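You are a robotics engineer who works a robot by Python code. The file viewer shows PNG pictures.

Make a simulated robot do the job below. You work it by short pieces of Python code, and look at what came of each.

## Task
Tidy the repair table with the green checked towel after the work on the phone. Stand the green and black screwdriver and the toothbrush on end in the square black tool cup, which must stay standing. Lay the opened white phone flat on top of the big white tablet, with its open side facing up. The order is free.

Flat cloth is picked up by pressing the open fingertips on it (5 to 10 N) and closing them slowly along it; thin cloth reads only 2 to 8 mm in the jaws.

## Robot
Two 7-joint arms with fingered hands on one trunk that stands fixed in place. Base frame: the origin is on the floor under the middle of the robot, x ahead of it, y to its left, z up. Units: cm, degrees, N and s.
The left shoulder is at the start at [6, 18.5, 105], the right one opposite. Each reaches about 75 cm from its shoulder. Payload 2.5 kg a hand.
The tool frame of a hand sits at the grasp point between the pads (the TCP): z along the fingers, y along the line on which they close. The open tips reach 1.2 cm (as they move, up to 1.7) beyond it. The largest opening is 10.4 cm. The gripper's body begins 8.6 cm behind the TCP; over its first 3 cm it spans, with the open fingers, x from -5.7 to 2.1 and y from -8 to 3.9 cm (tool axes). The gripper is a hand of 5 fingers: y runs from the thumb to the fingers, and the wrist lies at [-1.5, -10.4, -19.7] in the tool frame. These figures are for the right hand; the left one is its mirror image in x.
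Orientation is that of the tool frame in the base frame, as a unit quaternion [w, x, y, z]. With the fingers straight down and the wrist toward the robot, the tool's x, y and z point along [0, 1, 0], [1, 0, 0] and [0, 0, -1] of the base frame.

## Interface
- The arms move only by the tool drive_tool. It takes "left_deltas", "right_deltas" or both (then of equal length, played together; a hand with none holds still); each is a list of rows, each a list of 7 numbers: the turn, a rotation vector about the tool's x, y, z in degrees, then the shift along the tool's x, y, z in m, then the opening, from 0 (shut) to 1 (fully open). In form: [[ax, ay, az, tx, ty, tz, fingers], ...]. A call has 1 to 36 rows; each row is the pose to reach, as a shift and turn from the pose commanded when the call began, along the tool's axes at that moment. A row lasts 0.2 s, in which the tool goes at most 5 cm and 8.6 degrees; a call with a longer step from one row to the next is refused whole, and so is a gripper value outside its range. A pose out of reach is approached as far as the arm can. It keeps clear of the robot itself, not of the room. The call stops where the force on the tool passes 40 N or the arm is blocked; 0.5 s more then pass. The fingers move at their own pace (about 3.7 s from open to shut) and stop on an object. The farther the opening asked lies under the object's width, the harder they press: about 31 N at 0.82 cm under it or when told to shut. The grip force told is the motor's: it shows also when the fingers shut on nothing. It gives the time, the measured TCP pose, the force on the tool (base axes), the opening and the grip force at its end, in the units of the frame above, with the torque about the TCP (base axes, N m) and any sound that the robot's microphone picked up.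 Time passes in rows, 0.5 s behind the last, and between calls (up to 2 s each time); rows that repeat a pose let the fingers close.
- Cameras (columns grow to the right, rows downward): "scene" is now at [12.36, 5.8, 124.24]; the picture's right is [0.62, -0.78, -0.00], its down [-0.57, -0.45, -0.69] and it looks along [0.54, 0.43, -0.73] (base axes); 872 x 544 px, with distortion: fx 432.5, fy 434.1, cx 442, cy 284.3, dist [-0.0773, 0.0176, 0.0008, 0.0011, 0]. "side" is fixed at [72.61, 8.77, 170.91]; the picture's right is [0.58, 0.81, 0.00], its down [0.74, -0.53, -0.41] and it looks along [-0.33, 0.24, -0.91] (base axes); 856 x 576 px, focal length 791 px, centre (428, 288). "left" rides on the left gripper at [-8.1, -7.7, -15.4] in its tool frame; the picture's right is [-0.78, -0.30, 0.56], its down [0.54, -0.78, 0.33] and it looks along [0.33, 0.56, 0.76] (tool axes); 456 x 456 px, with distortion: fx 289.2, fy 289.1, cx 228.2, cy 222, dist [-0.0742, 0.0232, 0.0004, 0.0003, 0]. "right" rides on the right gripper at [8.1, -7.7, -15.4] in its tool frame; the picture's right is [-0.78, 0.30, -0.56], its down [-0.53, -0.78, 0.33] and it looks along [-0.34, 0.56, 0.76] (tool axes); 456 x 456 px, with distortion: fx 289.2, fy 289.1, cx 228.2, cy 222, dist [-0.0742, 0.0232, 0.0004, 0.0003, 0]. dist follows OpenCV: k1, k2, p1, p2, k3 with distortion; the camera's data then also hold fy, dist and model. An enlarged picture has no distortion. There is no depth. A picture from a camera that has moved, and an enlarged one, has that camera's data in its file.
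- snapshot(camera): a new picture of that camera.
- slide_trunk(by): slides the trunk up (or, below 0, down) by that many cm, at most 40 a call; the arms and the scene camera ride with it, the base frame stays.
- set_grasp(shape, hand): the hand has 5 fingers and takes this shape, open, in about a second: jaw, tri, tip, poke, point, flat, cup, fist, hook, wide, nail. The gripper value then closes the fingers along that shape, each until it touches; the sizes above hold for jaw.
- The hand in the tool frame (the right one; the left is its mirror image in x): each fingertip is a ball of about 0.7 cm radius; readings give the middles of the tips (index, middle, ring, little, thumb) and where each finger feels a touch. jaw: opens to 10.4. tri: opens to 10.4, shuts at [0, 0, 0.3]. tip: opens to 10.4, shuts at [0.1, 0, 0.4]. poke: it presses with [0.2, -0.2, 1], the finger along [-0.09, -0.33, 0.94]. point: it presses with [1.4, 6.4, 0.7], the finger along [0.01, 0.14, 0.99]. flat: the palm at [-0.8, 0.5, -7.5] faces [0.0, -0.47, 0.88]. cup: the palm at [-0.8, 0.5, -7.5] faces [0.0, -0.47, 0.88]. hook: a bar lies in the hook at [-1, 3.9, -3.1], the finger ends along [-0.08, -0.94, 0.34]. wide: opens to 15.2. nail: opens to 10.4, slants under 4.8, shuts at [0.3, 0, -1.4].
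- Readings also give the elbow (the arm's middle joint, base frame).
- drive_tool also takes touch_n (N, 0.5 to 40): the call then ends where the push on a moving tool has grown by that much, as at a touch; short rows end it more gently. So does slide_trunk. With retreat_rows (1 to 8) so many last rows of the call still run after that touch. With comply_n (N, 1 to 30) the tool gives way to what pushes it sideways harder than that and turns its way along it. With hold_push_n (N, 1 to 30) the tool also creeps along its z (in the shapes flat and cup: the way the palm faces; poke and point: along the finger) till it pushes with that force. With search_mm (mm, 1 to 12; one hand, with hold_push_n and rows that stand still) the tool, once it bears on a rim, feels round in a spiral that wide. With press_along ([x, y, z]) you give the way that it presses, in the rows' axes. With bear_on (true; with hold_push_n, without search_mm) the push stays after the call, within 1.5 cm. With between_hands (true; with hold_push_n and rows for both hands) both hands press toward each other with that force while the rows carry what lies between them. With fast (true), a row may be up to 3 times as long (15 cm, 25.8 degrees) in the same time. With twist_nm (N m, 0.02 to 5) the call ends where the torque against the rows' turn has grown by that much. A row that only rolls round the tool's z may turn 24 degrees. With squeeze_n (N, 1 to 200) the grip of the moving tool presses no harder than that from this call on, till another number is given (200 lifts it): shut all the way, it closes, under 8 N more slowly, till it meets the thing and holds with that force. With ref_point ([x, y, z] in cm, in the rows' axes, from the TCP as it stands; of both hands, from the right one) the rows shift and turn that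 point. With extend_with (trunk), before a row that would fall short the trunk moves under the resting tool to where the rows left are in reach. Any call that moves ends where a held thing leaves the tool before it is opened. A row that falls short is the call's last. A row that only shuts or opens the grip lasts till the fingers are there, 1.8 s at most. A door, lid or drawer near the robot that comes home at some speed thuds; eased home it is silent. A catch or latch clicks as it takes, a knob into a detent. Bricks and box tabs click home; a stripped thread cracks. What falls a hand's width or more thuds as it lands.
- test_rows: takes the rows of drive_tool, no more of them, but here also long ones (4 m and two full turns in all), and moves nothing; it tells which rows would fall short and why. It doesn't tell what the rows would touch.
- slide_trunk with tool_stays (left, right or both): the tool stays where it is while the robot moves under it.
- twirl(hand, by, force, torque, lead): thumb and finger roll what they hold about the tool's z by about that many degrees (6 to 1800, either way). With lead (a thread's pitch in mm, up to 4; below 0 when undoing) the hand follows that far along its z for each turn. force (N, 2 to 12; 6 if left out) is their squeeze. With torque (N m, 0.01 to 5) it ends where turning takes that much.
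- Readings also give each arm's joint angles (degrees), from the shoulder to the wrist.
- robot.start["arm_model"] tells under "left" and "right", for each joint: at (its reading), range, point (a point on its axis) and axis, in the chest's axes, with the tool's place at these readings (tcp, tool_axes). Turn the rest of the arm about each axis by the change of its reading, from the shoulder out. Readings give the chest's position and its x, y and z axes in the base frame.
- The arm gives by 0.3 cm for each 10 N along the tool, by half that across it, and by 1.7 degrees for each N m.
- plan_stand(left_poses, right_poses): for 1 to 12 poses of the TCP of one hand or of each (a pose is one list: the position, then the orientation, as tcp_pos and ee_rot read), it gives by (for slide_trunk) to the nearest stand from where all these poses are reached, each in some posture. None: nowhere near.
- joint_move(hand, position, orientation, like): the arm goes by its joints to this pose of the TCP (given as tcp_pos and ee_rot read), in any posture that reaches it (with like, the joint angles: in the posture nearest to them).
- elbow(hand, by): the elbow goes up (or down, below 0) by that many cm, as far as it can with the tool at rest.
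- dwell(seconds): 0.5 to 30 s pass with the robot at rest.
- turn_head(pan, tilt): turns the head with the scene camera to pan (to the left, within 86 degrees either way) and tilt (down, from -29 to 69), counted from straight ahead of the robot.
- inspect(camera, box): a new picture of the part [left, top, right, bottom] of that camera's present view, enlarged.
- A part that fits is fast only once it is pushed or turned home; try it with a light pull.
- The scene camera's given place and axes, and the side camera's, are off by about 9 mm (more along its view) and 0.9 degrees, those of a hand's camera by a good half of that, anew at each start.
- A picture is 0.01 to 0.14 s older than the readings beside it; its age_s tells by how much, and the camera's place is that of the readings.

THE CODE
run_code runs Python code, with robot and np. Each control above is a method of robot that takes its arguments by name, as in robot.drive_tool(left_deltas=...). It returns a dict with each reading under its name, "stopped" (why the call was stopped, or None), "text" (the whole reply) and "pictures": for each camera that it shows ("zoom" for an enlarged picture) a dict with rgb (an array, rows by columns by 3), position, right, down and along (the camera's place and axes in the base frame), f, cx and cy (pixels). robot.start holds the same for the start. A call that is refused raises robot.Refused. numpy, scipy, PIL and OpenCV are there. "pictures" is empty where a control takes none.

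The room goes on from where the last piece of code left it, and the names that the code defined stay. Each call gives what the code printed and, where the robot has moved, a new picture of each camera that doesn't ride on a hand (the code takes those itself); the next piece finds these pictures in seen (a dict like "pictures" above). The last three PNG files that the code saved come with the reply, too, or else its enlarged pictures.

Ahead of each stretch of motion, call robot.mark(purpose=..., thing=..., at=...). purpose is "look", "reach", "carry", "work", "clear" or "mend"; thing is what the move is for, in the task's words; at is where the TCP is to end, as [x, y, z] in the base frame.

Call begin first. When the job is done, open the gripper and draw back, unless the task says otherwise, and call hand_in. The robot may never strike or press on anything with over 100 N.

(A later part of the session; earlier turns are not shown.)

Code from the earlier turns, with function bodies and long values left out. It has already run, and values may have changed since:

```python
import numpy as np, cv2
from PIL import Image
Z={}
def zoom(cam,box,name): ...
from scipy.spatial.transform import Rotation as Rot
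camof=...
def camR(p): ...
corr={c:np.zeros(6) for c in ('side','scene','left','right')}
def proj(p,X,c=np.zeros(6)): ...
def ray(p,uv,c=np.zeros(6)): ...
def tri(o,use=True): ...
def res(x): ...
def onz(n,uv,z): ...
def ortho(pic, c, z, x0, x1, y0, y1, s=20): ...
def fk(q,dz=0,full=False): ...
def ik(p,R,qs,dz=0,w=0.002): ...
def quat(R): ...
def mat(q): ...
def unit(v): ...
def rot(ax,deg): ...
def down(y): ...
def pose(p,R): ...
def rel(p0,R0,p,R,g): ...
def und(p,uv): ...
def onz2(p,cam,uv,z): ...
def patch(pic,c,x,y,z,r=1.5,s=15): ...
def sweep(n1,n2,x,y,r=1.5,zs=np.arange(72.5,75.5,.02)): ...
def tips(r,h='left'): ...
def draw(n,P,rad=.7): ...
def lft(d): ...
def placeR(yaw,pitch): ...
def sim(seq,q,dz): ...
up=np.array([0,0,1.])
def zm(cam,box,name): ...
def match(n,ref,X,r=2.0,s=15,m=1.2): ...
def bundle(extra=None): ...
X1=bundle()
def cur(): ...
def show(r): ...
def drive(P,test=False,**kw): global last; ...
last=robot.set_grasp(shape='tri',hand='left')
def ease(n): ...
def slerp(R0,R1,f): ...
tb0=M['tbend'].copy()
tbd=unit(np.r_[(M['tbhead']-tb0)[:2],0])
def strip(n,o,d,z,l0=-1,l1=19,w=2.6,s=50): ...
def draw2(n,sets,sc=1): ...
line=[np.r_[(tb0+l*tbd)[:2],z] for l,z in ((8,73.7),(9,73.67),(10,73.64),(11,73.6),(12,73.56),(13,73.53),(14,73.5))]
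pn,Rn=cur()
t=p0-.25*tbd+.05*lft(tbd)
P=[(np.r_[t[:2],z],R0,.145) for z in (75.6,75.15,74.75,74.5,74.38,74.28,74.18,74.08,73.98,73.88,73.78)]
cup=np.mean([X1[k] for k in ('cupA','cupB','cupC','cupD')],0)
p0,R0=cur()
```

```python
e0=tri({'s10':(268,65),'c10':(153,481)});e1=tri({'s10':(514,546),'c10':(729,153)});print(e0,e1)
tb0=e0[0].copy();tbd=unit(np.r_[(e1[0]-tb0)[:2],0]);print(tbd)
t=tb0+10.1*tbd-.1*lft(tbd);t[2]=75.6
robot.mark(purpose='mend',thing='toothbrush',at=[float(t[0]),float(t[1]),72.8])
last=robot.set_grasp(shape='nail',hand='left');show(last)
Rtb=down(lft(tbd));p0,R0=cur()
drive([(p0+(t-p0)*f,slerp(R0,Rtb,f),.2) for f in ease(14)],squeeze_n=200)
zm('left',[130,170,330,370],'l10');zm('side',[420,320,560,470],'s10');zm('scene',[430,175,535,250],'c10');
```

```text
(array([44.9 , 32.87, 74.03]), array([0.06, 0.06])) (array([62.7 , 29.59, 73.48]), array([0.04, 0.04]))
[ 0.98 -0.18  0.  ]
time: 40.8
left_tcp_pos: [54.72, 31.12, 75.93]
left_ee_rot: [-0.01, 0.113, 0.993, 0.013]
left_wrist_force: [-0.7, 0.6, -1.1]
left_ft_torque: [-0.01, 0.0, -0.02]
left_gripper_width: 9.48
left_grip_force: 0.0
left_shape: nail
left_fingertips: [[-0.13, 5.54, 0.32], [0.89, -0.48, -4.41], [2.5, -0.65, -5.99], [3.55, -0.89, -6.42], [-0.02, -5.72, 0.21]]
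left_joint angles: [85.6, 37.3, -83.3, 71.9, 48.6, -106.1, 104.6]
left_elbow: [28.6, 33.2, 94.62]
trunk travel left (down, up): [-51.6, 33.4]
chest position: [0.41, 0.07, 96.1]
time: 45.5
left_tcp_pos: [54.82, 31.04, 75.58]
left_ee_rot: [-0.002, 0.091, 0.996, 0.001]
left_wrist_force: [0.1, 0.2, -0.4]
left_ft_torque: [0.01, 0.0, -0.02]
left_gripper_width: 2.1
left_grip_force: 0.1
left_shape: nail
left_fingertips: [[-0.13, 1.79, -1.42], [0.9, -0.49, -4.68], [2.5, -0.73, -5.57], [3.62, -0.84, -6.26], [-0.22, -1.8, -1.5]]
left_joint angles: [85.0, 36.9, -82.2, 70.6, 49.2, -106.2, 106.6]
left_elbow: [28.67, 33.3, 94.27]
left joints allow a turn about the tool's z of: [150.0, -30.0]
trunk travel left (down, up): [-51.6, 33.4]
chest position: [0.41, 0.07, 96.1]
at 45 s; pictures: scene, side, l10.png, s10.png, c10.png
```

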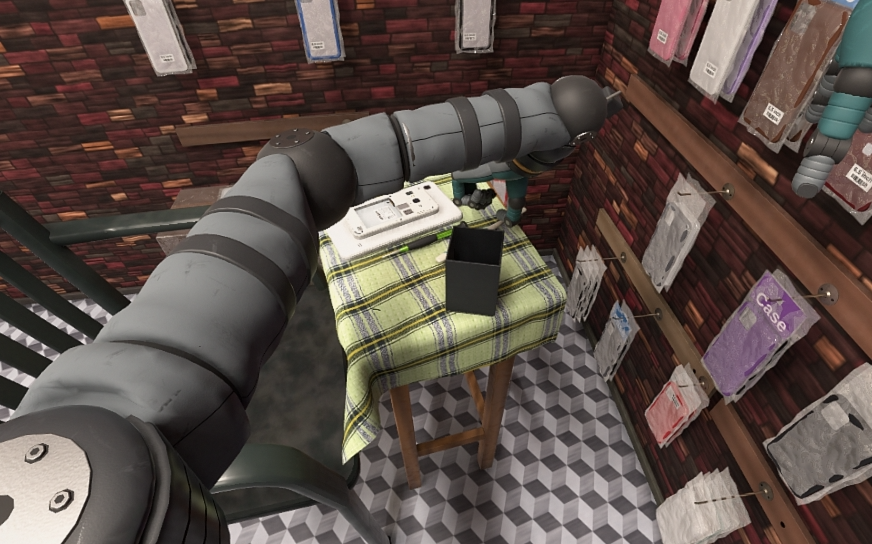

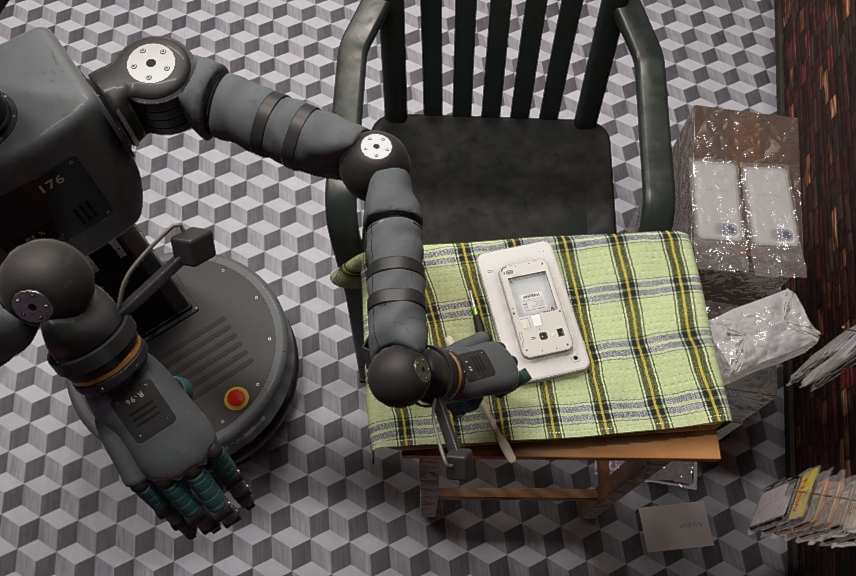

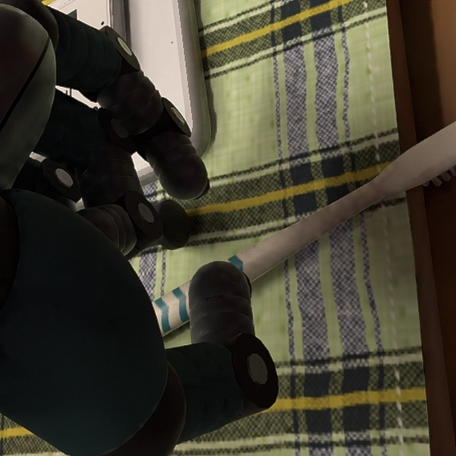

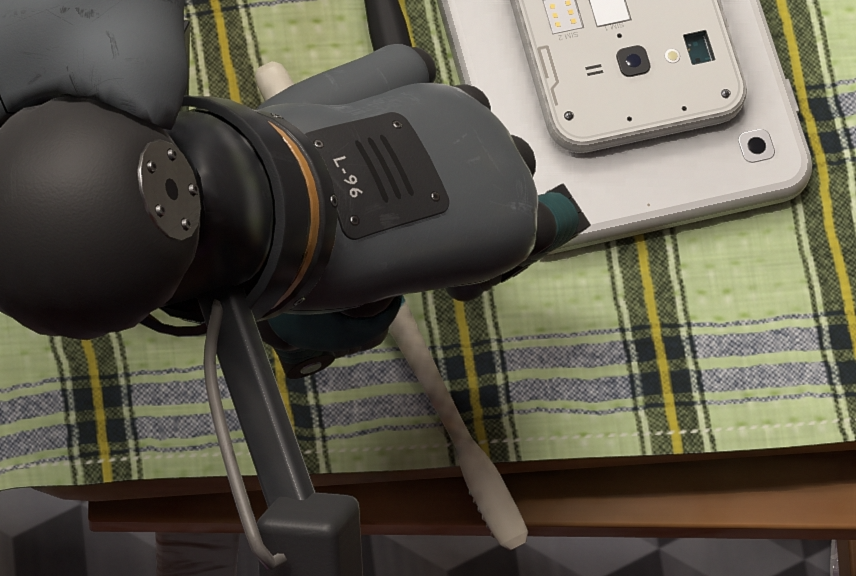

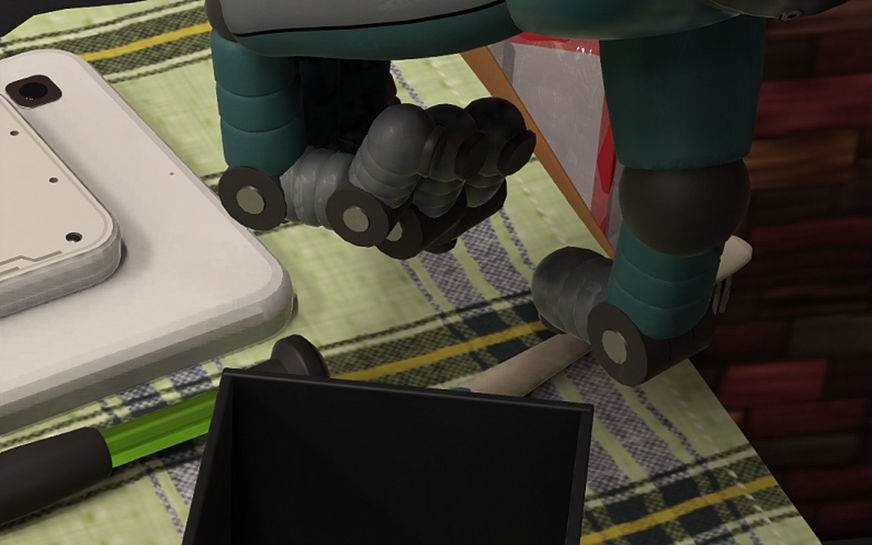

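```python
zm('left',[160,200,270,310],'f1');zm('left',[185,270,275,360],'f2');zm('scene',[470,200,530,238],'f3')
for n,sc in (('f1',2),('f2',2),('f3',1)):
    Z[n]=dict(Z[n]);Z[n]['rgb']=(255*(Z[n]['rgb']/255.)**.7).astype(np.uint8)
    draw2(n,[(tips(last),.7,(255,0,0))],sc)
```

```text
at 45 s; pictures: f1_d.png, f2_d.png, f3_d.png
```

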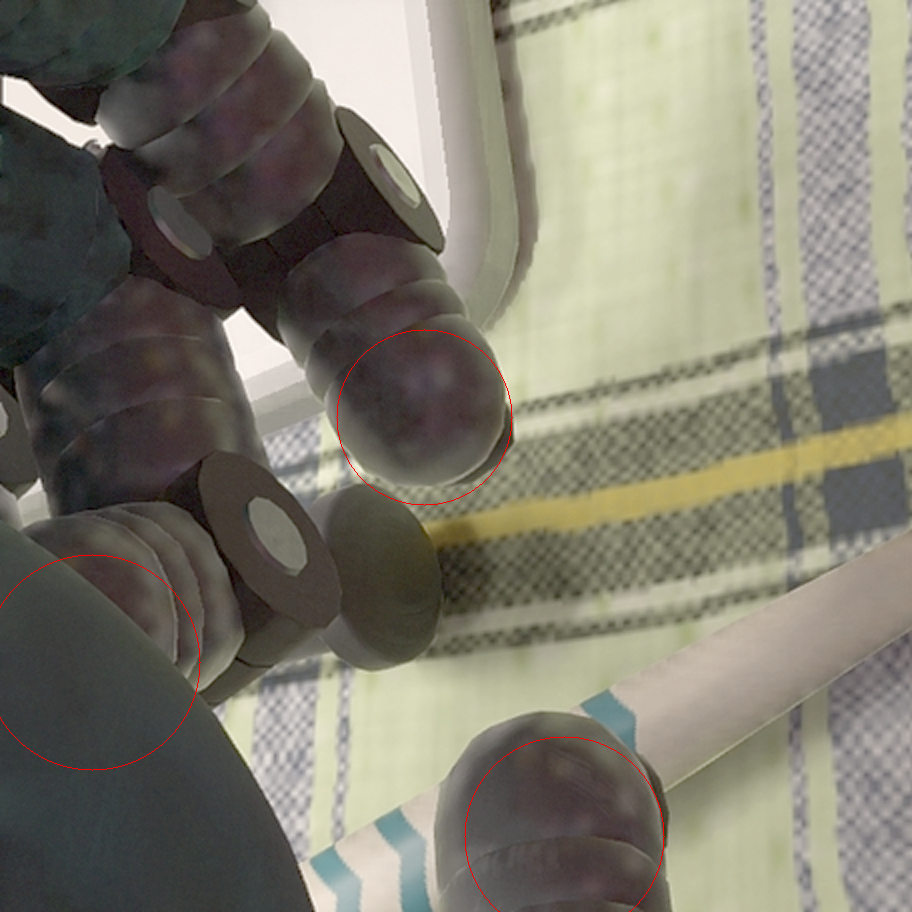

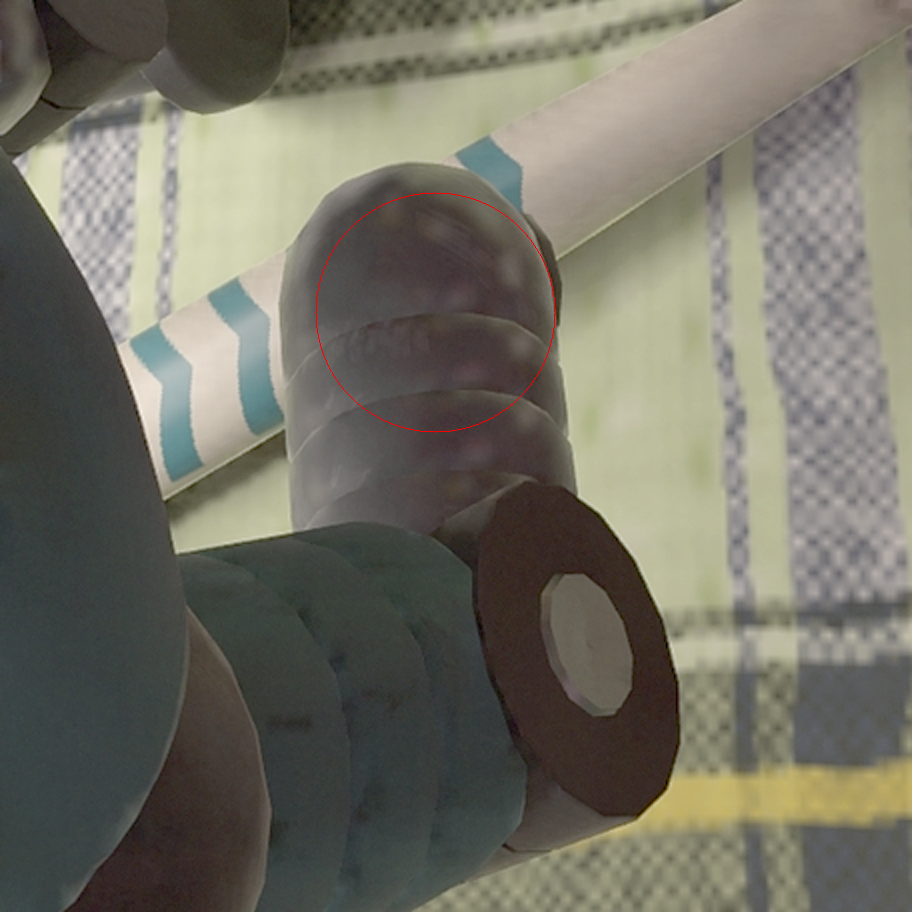

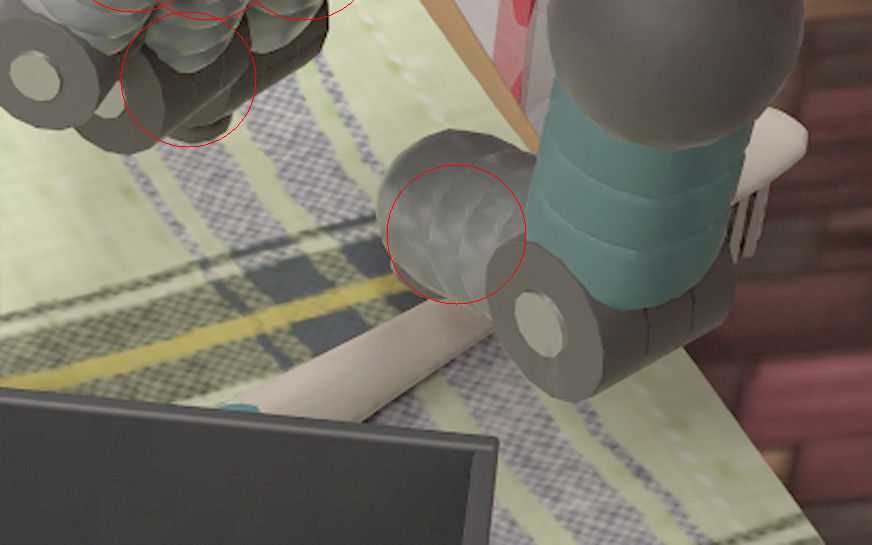

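```python
Image.fromarray(np.vstack([strip(n,tb0,tbd,73.58,l0=6,l1=19,w=2,s=70) for n in ('s10','l10','c10')])).save('st1.png')
pn,Rn=cur()
for k,o in dict(thumbIP={'f2':(586/2,644/2),'s10':(310,368)},).items():
    X,e=tri(o);print(k,(X-pn)@Rn,e)
def ontool(n,uv,ax,val):
    o,d=ray(Z[n],uv,corr[camof[n]]);o=(o-pn)@Rn;d=d@Rn;return o+d*(val-o[ax])/d[ax]
print('thumbIP other',ontool('f3',(540,323),0,0))
print('midDIP',ontool('f1',(277/2,535/2),0,.1),'idxDIP',ontool('f1',(395/2,176/2),0,-1.2))
print('littlePIP',ontool('c10',(250,199),0,5.3),'littleDIP',ontool('c10',(355,219),0,4.8),'ringDIP',ontool('c10',(395,229),0,3.5))
```

```text
thumbIP [-0.9  -4.02 -2.27] [0.02 0.02]
thumbIP other [ 0.   -3.14 -1.32]
midDIP [ 0.1   0.31 -3.47] idxDIP [-1.2   2.97 -2.62]
littlePIP [ 5.3   1.32 -4.8 ] littleDIP [ 4.8  -0.84 -5.31] ringDIP [ 3.5  -0.59 -4.32]
at 45 s; pictures: st1.png
```

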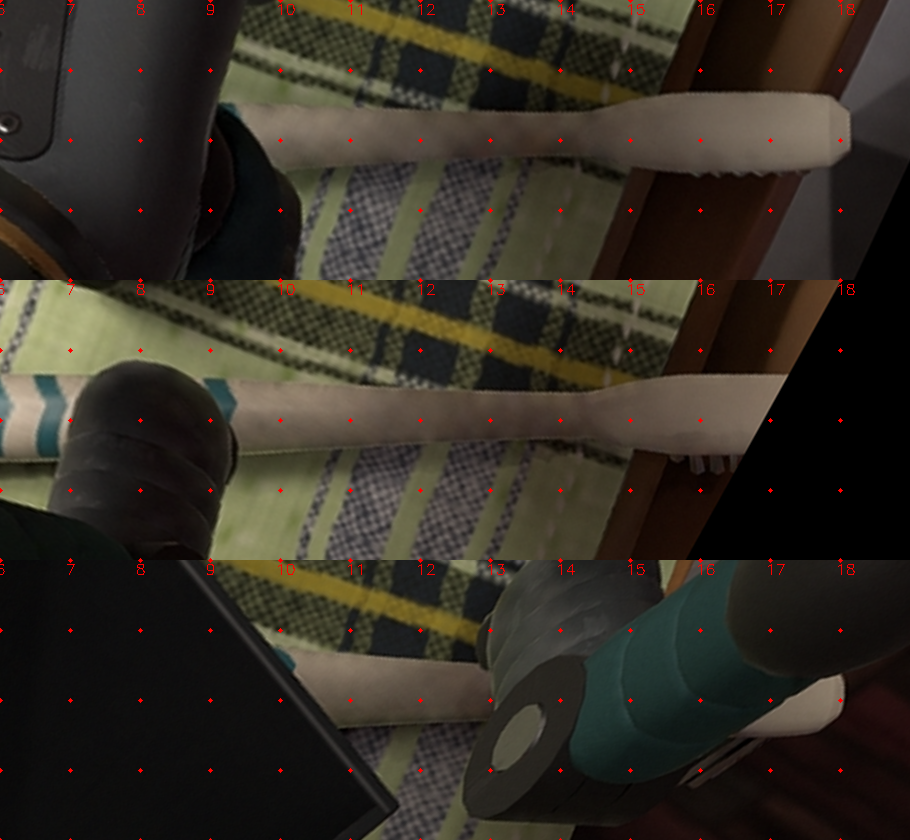

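```python
Rtb=rot(lft(tbd),5)@down(lft(tbd));NT=np.array([-.2,0,-1.45])
g=tb0+11.6*tbd-.02*lft(tbd);g[2]=74.0
t=g-Rtb@NT;print(t)
p0,R0=cur();P=[]
for h,f in ((2.7,.15),(2.2,.5),(1.7,.85),(1.2,1),(.8,1),(.5,1)):
    p=p0+(t-p0)*f;p[2]=t[2]+h;P.append((p,slerp(R0,Rtb,f),.145))
P+=[(t+h*up,Rtb,.145) for h in np.arange(.36,-.6,-.11)]
drive(P,True);drive(P,touch_n=2.5)
zm('left',[170,210,330,370],'l10');zm('side',[440,350,560,470],'s10');zm('scene',[440,185,535,250],'c10');
```

```text
[55.98 30.81 72.57]
every row is in reach
left fingertips at the last pose, as now bent (base frame): [[56.6, 32.4, 73.5], [55.4, 30.4, 76.9], [53.8, 30.4, 77.8], [52.8, 30.4, 78.6], [56.0, 28.9, 73.6]]
time: 49.3
left_tcp_pos: [56.08, 30.7, 72.44]
left_ee_rot: [-0.038, 0.091, 0.995, 0.003]
left_wrist_force: [0.1, -0.4, 1.1]
left_ft_torque: [0.0, -0.01, 0.0]
left_gripper_width: 1.51
left_grip_force: 0.2
left_shape: nail
left_fingertips: [[-0.3, 1.49, -1.37], [0.9, -0.49, -4.68], [2.5, -0.73, -5.57], [3.75, -0.87, -6.1], [-0.33, -1.49, -1.46]]
left_joint angles: [82.5, 30.0, -83.5, 57.7, 48.0, -102.5, 102.0]
left_elbow: [30.32, 30.49, 92.99]
left joints allow a turn about the tool's z of: [140.0, -20.0]
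trunk travel left (down, up): [-51.7, 33.3]
chest position: [0.39, 0.05, 96.1]
stopped in row 15 (left hand): the force on the tool changed by as much as was asked; the commanded pose now lies on the row's line, as far along as the tool got
at 49 s; pictures: scene, side, l10.png, s10.png, c10.png
```

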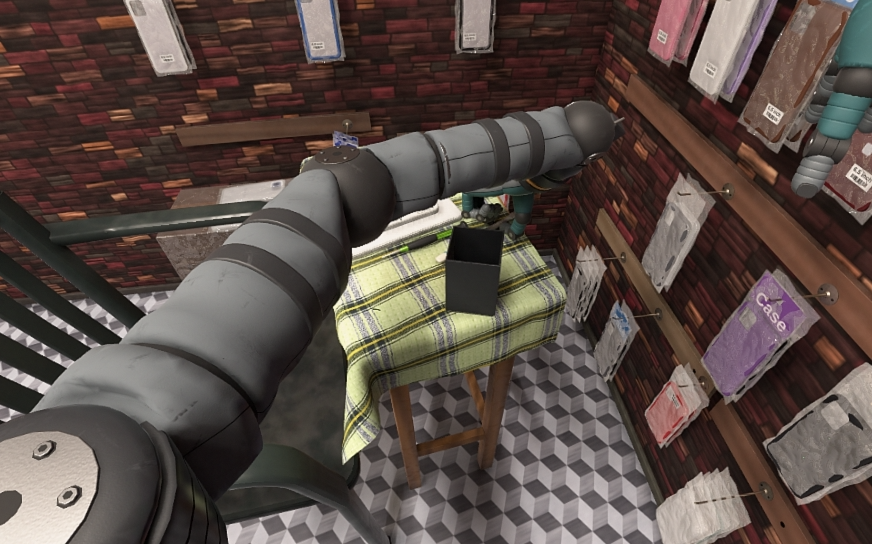

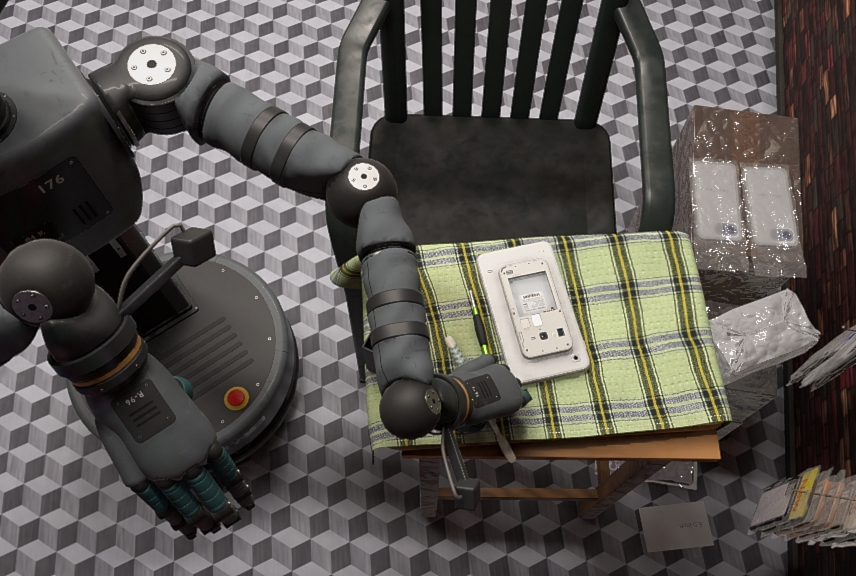

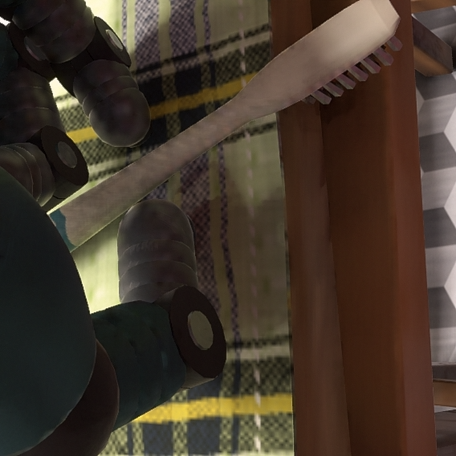

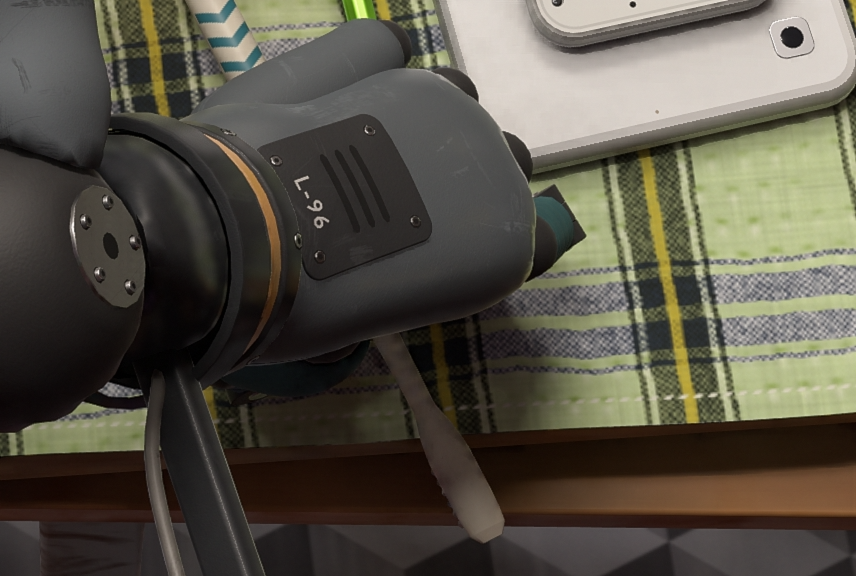

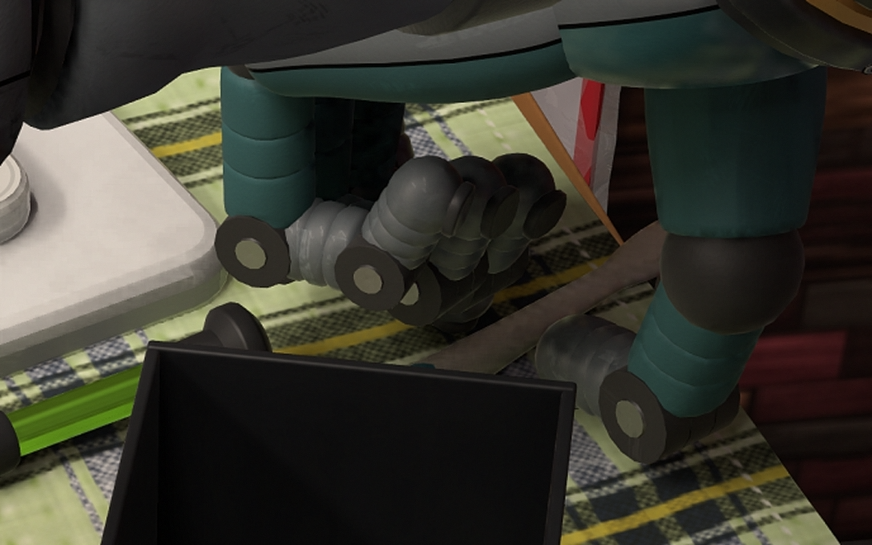

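```python
p0,R0=cur()
r=drive([(p0+.1*lft(tbd),R0,0)]*7,squeeze_n=5,hold_push_n=3)
zm('left',[170,210,330,370],'l11')
p0,R0=cur();grip_tb=(p0.copy(),R0.copy())
if r['left_grip_force']>3 and 'left_touch' in r:
    robot.mark(purpose='carry',thing='toothbrush',at=[42.5,25.0,85.0])
    drive([(p0+h*up,R0,0) for h in (.4,1.1,1.8,2.4)])
zm('left',[170,210,330,370],'l10');zm('scene',[420,185,540,270],'c10');
```

```text
time: 51.2
left_tcp_pos: [55.99, 30.83, 72.42]
left_ee_rot: [-0.038, 0.09, 0.995, 0.004]
left_wrist_force: [-1.2, 1.4, 2.5]
left_mean force: [-0.51, 1.82, 2.77]
left_ft_torque: [0.04, -0.04, 0.03]
left_gripper_width: 0.47
left_grip_force: 4.8
left_shape: nail
left_fingertips: [[-0.45, 0.87, -1.42], [0.78, -0.3, -5.59], [2.41, -0.73, -6.33], [3.63, -0.76, -6.77], [-0.19, -1.13, -1.61]]
left_touch: [[-0.04, 0.15, -0.93], -, -, -, [-0.21, -0.49, -1.17]]
left_joint angles: [82.5, 30.2, -83.4, 57.7, 47.9, -102.4, 101.8]
left_elbow: [30.27, 30.59, 93.24]
left joints allow a turn about the tool's z of: [140.0, -20.0]
trunk travel left (down, up): [-51.7, 33.3]
chest position: [0.38, 0.07, 96.1]
time: 53.0
left_tcp_pos: [55.97, 30.82, 74.6]
left_ee_rot: [-0.038, 0.091, 0.995, 0.003]
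left_wrist_force: [-0.4, -0.1, 0.5]
left_ft_torque: [-0.03, 0.0, -0.03]
left_gripper_width: 0.41
left_grip_force: 4.4
left_shape: nail
left_fingertips: [[-0.45, 0.87, -1.42], [0.7, -0.24, -5.68], [2.57, -0.58, -6.36], [3.69, -0.58, -6.84], [-0.19, -1.13, -1.61]]
left_touch: [[-0.11, 0.15, -0.98], -, -, -, [-0.14, -0.51, -1.14]]
left_joint angles: [84.6, 30.6, -82.4, 58.9, 48.2, -105.0, 100.6]
left_elbow: [30.01, 30.44, 94.18]
left joints allow a turn about the tool's z of: [140.0, -20.0]
trunk travel left (down, up): [-51.7, 33.3]
chest position: [0.43, 0.07, 96.1]
at 53 s; pictures: scene, side, l11.png, l10.png, c10.png
```

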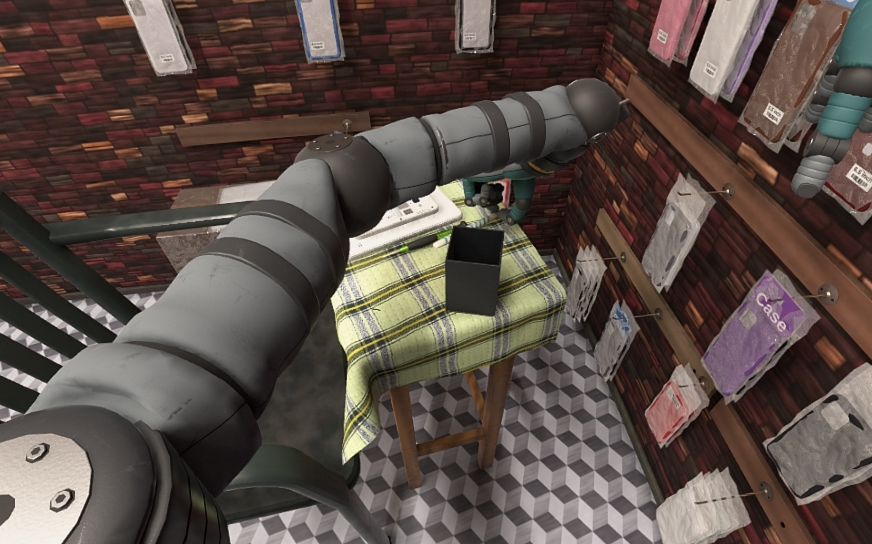

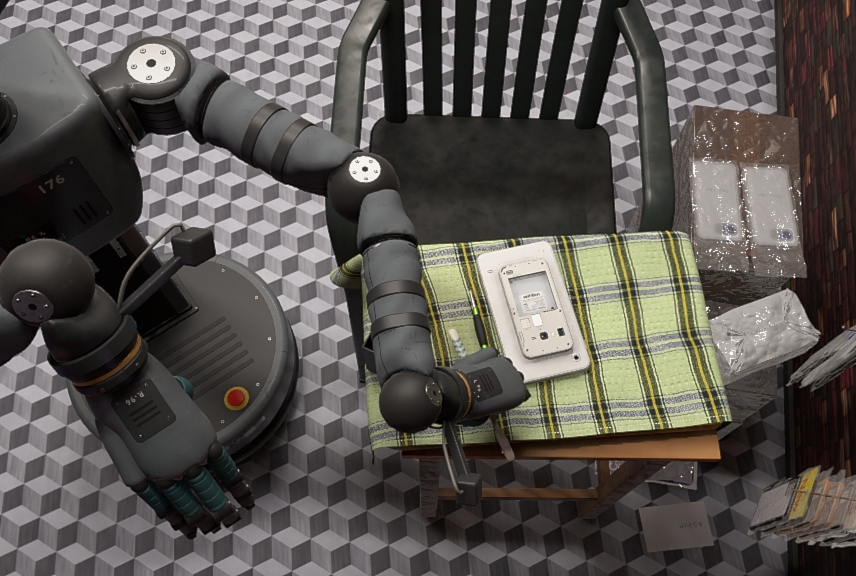

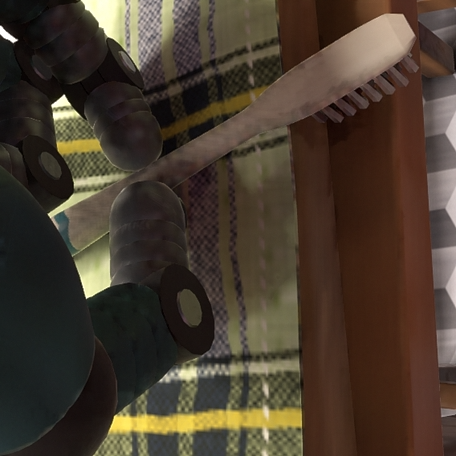

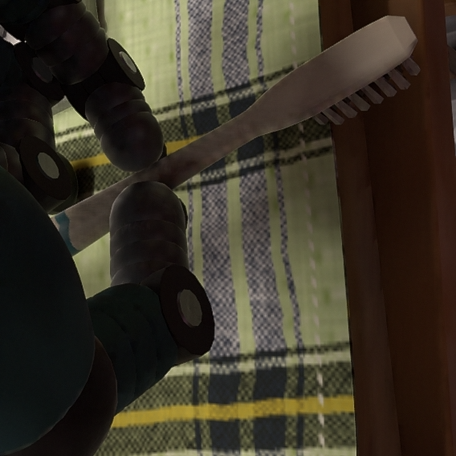

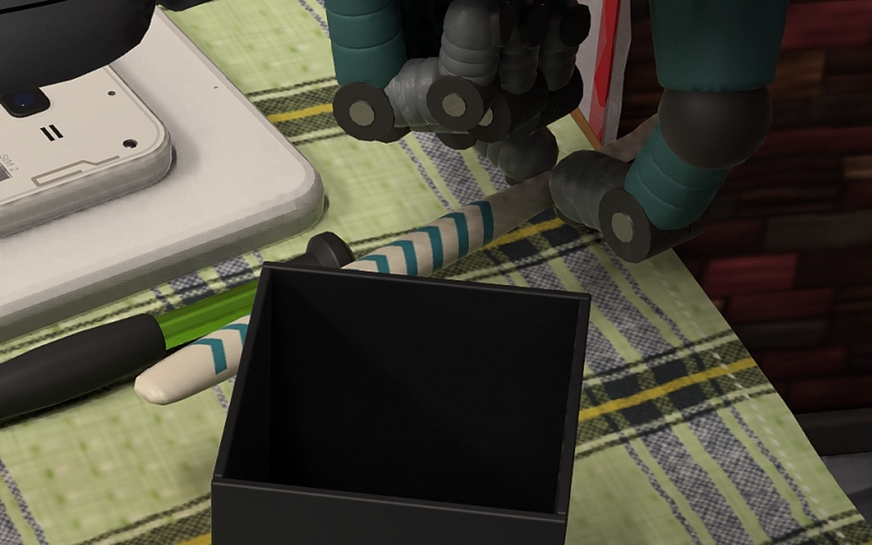

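```python
zm('side',[430,310,500,360],'s10')
pn,Rn=cur()
Image.fromarray(Z['s10']['rgb']).save('s10.png')
qn=np.array(last['left_joint angles'])
FT=np.array([11.4,.2,-.6]);GP=np.array([-.2,-.15,-1.1])
def align(a,b):
    a=unit(a);b=unit(b);v=np.cross(a,b);return Rot.from_rotvec(unit(v)*np.arctan2(np.linalg.norm(v),a@b)).as_matrix()
def dirv(az): return np.array([np.cos(np.radians(az)),np.sin(np.radians(az)),0])
def standR(yaw,az,tilt,FT,GP):
    R=placeR(yaw,0);u=dirv(az)*np.sin(np.radians(tilt))+up*np.cos(np.radians(tilt))
    return align(R@(GP-FT),u)@R,u
def simP(P,q,dz,every=3):
    for i,(p,R,g) in enumerate(P):
        q,e=ik(p,R,q,dz)
        if i%every==every-1 or i==len(P)-1:
            Q=fk(q,dz,True)[2];print(i,q.round(),round(e,2),'elb',Q[3].round(),'wr',Q[5].round())
    return q
def sstep(x): x=np.clip(x,0,1);return x*x*(3-2*x)
def carry(p0,R0,R1,foot1,FT,n=26,zclear=83.6):
    f0=p0+R0@FT;P=[]
    for t in np.arange(1,n+1)/n:
        f=f0+(foot1-f0)*sstep((t-.35)/.65)
        f[2]=f0[2]+(zclear-f0[2])*np.sin(np.pi/2*min(t/.5,1))+(foot1[2]-zclear)*sstep((t-.7)/.3)
        R=slerp(R0,R1,.5*sstep(t)+.5*t**1.1);P.append((f-R@FT,R,0))
    return P
for yaw in (-60,-75,-90,-106):
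    R1,u=standR(yaw,-106,17,FT,GP)
    P=carry(pn,Rn,R1,cup+1.2*up+dirv(-106)*.8,FT)
    f=cup+dirv(-106)*.85;f[2]=75.1
    P2=[(P[-1][0]+(f-R1@FT-P[-1][0])*k/4,R1,0) for k in (1,2,3,4)]
    print('yaw',yaw);simP(P+P2,qn,-9,6);drive(P+P2,True)
```

```text
yaw -60
5 [  89.   43.  -76.   80.   51. -104.  102.] 0.0 elb [27. 35. 96.] wr [ 48.  22. 102.]
11 [ 87.  61. -65. 106.  57. -90. 106.] 0.0 elb [21. 41. 96.] wr [ 39.  26. 106.]
17 [ 79.  84. -61. 129.  57. -56. 114.] 0.0 elb [11. 45. 96.] wr [ 29.  29. 103.]
23 [ 79. 101. -78. 138.  26. -20. 140.] 0.0 elb [ 3. 45. 97.] wr [24. 32. 97.]
29 [ 127.  107. -145.  134.  -26.  -12.  170.] 0.0 elb [ 2. 45. 91.] wr [24. 32. 87.]
every row is in reach
left fingertips at the last pose, as now bent (base frame): [[42.9, 22.2, 86.8], [39.7, 25.6, 86.5], [39.2, 26.5, 85.0], [38.9, 27.3, 84.0], [41.1, 21.5, 86.3]]
yaw -75
5 [  89.   43.  -75.   79.   53. -103.  100.] 0.0 elb [27. 35. 96.] wr [ 48.  22. 102.]
11 [ 87.  61. -63. 102.  63. -88.  98.] 0.0 elb [20. 41. 96.] wr [ 39.  27. 106.]
17 [ 77.  84. -59. 120.  77. -52.  93.] 0.0 elb [11. 45. 96.] wr [ 31.  32. 104.]
23 [ 76.  99. -73. 126. 114. -16.  53.] 0.0 elb [ 4. 45. 97.] wr [27. 36. 98.]
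29 [ 122.  101. -135.  122.  162.  -11.  -12.] 0.0 elb [ 3. 45. 93.] wr [27. 37. 89.]
every row is in reach
left fingertips at the last pose, as now bent (base frame): [[43.0, 22.0, 86.7], [40.8, 26.1, 86.7], [40.4, 27.2, 85.3], [40.3, 28.0, 84.3], [41.2, 21.8, 86.4]]
yaw -90
5 [  89.   42.  -74.   78.   55. -103.   97.] 0.0 elb [27. 35. 96.] wr [ 49.  23. 102.]
11 [ 86.  60. -62.  98.  69. -87.  90.] 0.0 elb [21. 41. 96.] wr [ 40.  29. 107.]
17 [ 75.  80. -54. 111.  94. -56.  73.] 0.0 elb [12. 45. 96.] wr [ 34.  34. 105.]
23 [ 67.  92. -60. 112. 142. -35.  24.] 0.0 elb [ 7. 46. 97.] wr [32. 39. 99.]
29 [ 135.   94. -145.  110.  162.  -32.   -9.] 0.32 elb [ 7. 45. 94.] wr [31. 40. 90.]
every row is in reach
left fingertips at the last pose, as now bent (base frame): [[43.1, 21.8, 86.7], [42.0, 26.3, 86.9], [41.8, 27.5, 85.5], [41.8, 28.3, 84.5], [41.3, 22.1, 86.5]]
yaw -106
5 [  89.   42.  -74.   76.   56. -102.   94.] 0.0 elb [27. 35. 96.] wr [ 49.  23. 103.]
11 [ 86.  58. -60.  92.  75. -88.  82.] 0.0 elb [22. 41. 96.] wr [ 42.  30. 107.]
17 [ 73.  73. -49.  99. 106. -67.  58.] 0.0 elb [15. 44. 95.] wr [ 37.  36. 105.]
23 [ 57.  79. -43.  96. 140. -60.  23.] 0.0 elb [12. 45. 94.] wr [ 37.  41. 100.]
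29 [ 43.  78. -45.  93. 152. -57.  -1.] 0.0 elb [12. 45. 92.] wr [37. 42. 91.]
every row is in reach
left fingertips at the last pose, as now bent (base frame): [[43.2, 21.5, 86.6], [43.3, 26.1, 86.9], [43.3, 27.4, 85.6], [43.5, 28.3, 84.6], [41.4, 22.3, 86.5]]
at 53 s; pictures: scene, side, s10.png
```

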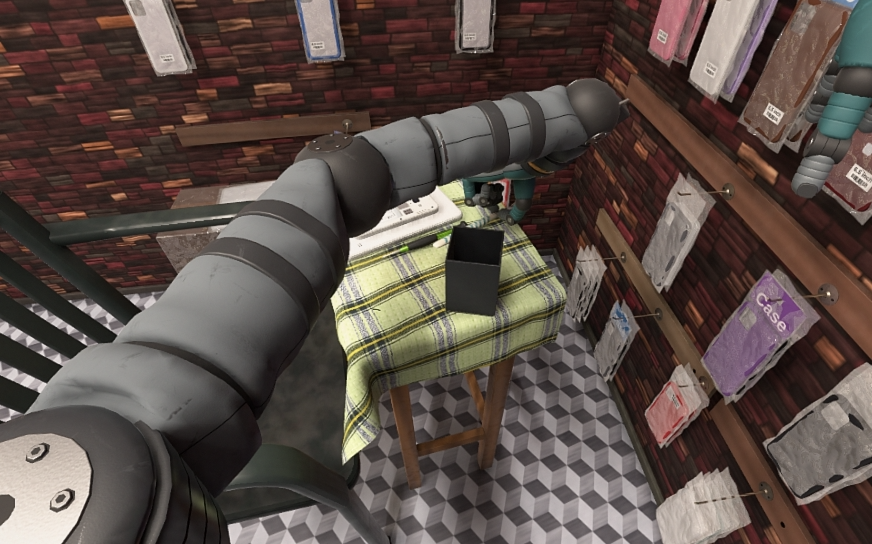

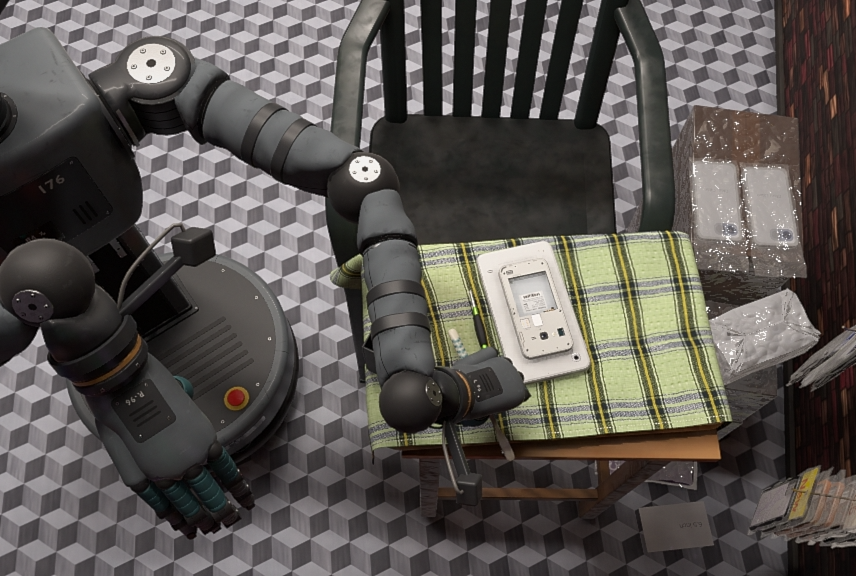

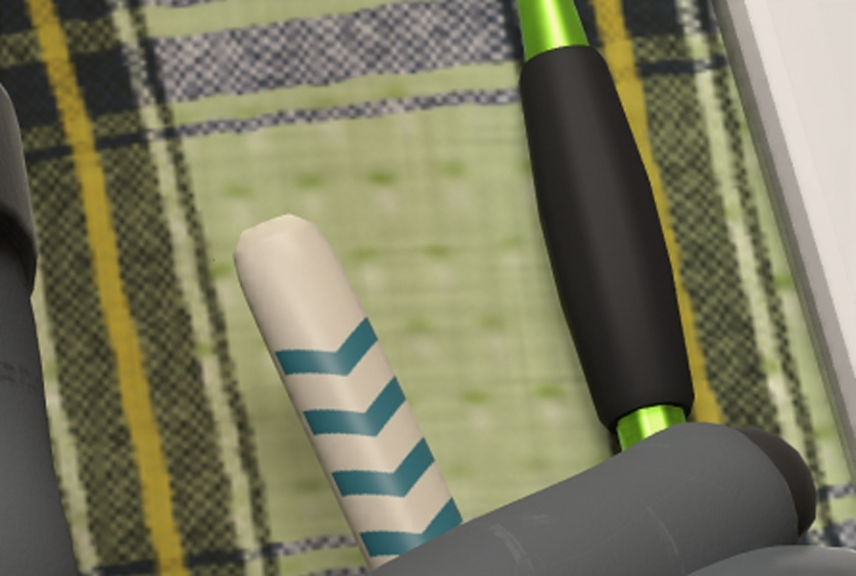

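```python
X,e=tri({'s10':(268,228),'c10':(140,389)});FT=(X-pn)@Rn;print(FT,e)
R1,u=standR(-104,-106,16,FT,GP)
P=carry(pn,Rn,R1,cup+1.3*up+dirv(-106)*.8,FT,n=26)
drive(P)
zm('side',[330,230,480,400],'s11');zm('scene',[420,140,560,320],'c11');zm('left',[0,100,356,456],'l11');
```

```text
[11.35  0.33 -0.91] [0.08 0.08]
time: 58.5
left_tcp_pos: [42.04, 20.82, 93.84]
left_ee_rot: [0.36, 0.622, 0.507, -0.475]
left_wrist_force: [0.6, 0.2, 0.4]
left_ft_torque: [0.03, 0.04, 0.0]
left_gripper_width: 0.41
left_grip_force: 5.1
left_shape: nail
left_fingertips: [[-0.45, 0.87, -1.42], [0.7, -0.24, -5.68], [2.46, -0.48, -6.37], [3.65, -0.58, -6.87], [-0.19, -1.13, -1.61]]
left_touch: [[-0.13, 0.14, -1.02], -, -, -, [-0.17, -0.44, -1.19]]
left_joint angles: [49.5, 80.9, -39.1, 95.9, 150.3, -58.8, 14.1]
left_elbow: [11.02, 44.84, 93.82]
left joints allow a turn about the tool's z of: [100.0, -100.0]
trunk travel left (down, up): [-51.7, 33.3]
chest position: [0.47, 0.16, 96.2]
at 59 s; pictures: scene, side, s11.png, c11.png, l11.png
```

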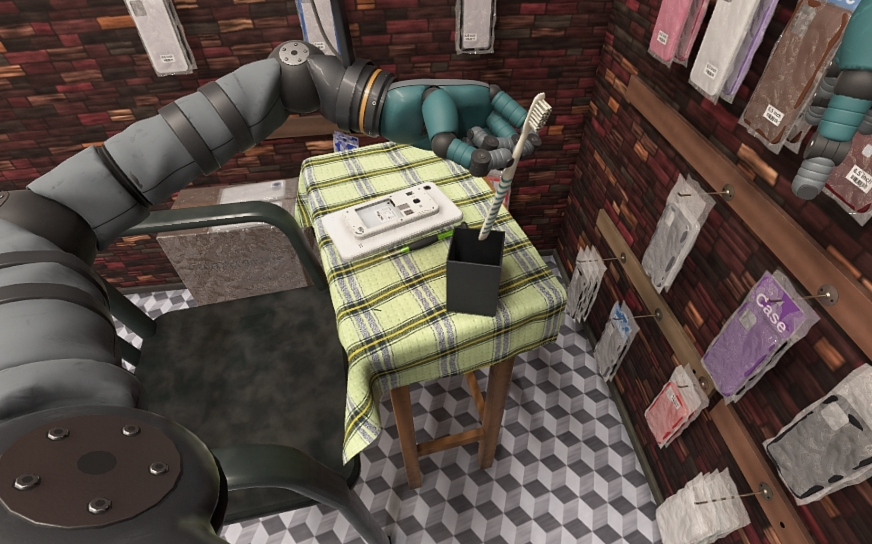

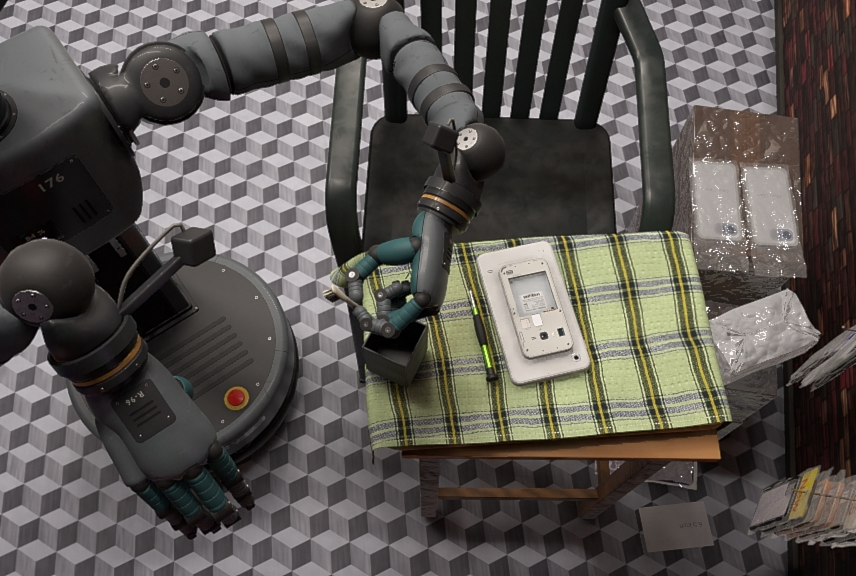

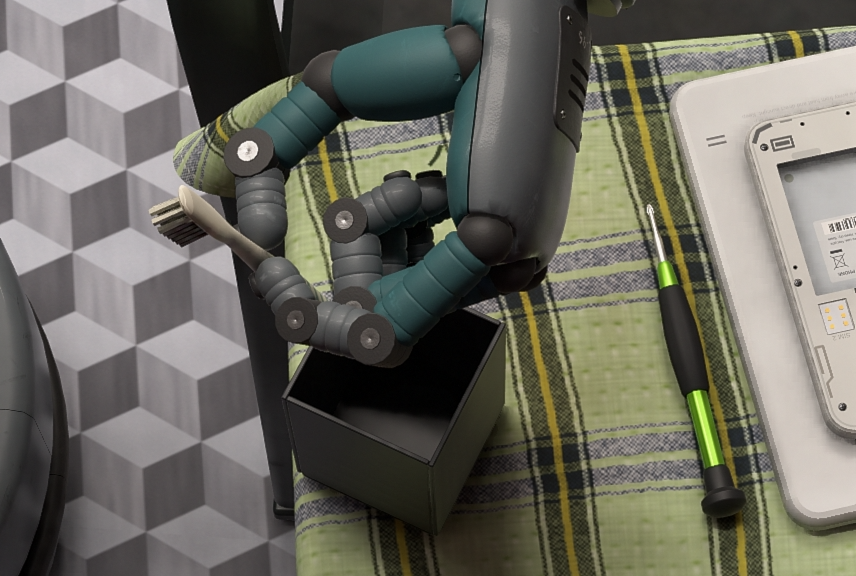

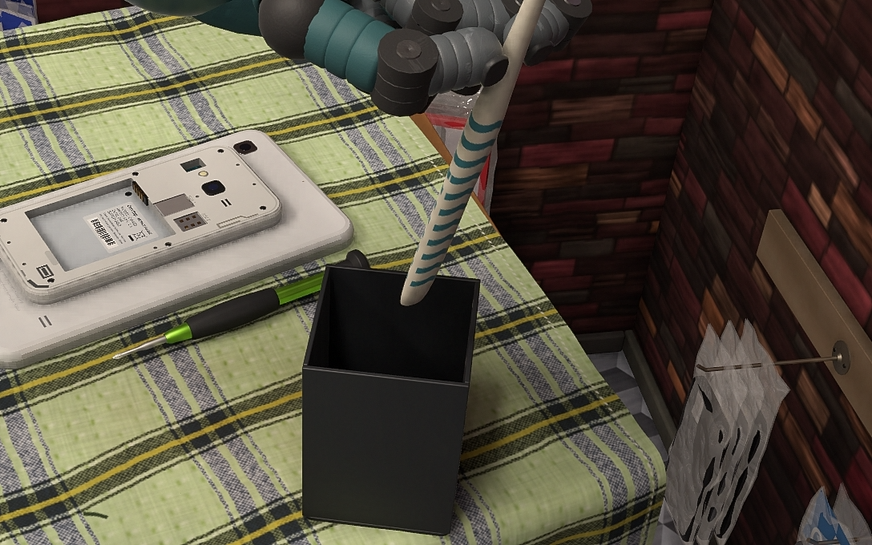

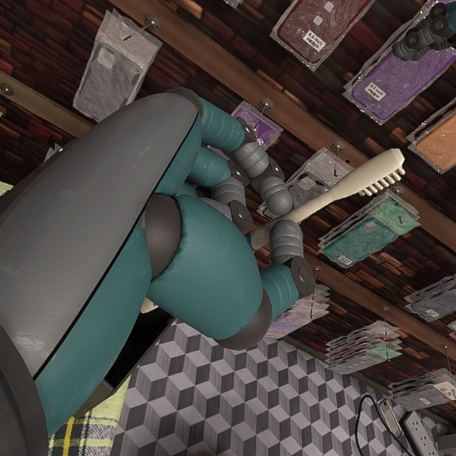

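```python
pn,Rn=cur()
zm('scene',[410,85,560,250],'c12')
HP=np.array([[4.9,2.1,-3.3],[4.5,-.3,-4.0],[4.4,-.6,-6.9],[5.8,2,-8.5],[3.3,2.5,-2.5],[3.2,0,-3.0]])
cupP=[X1[k] for k in ('cupA','cupB','cupC','cupD')]
draw2('c12',[(tips(last),.7,(255,0,0)),([pn+Rn@FT,pn+Rn@GP]+cupP,.12,(255,0,255)),(pn+HP@Rn.T,.12,(0,255,255))])
draw2('s11',[(tips(last),.7,(255,0,0)),([pn+Rn@FT,pn+Rn@GP]+cupP,.12,(255,0,255)),(pn+HP@Rn.T,.12,(0,255,255))])
f=cup+dirv(-106)*.9;f[2]=75.1;pe=f-Rn@FT;print(pn+Rn@FT,pe);print(pe+HP@Rn.T-cup)
```

```text
[42.95 24.87 83.23] [42.14 20.8  85.71]
[[ 1.8  -0.9   0.15]
 [-0.4   0.18  0.82]
 [-0.04  2.91  1.76]
 [ 2.9   4.22  0.79]
 [ 1.95 -2.2   1.43]
 [-0.37 -1.2   1.76]]
at 59 s; pictures: c12.png, c12_d.png, s11_d.png
```

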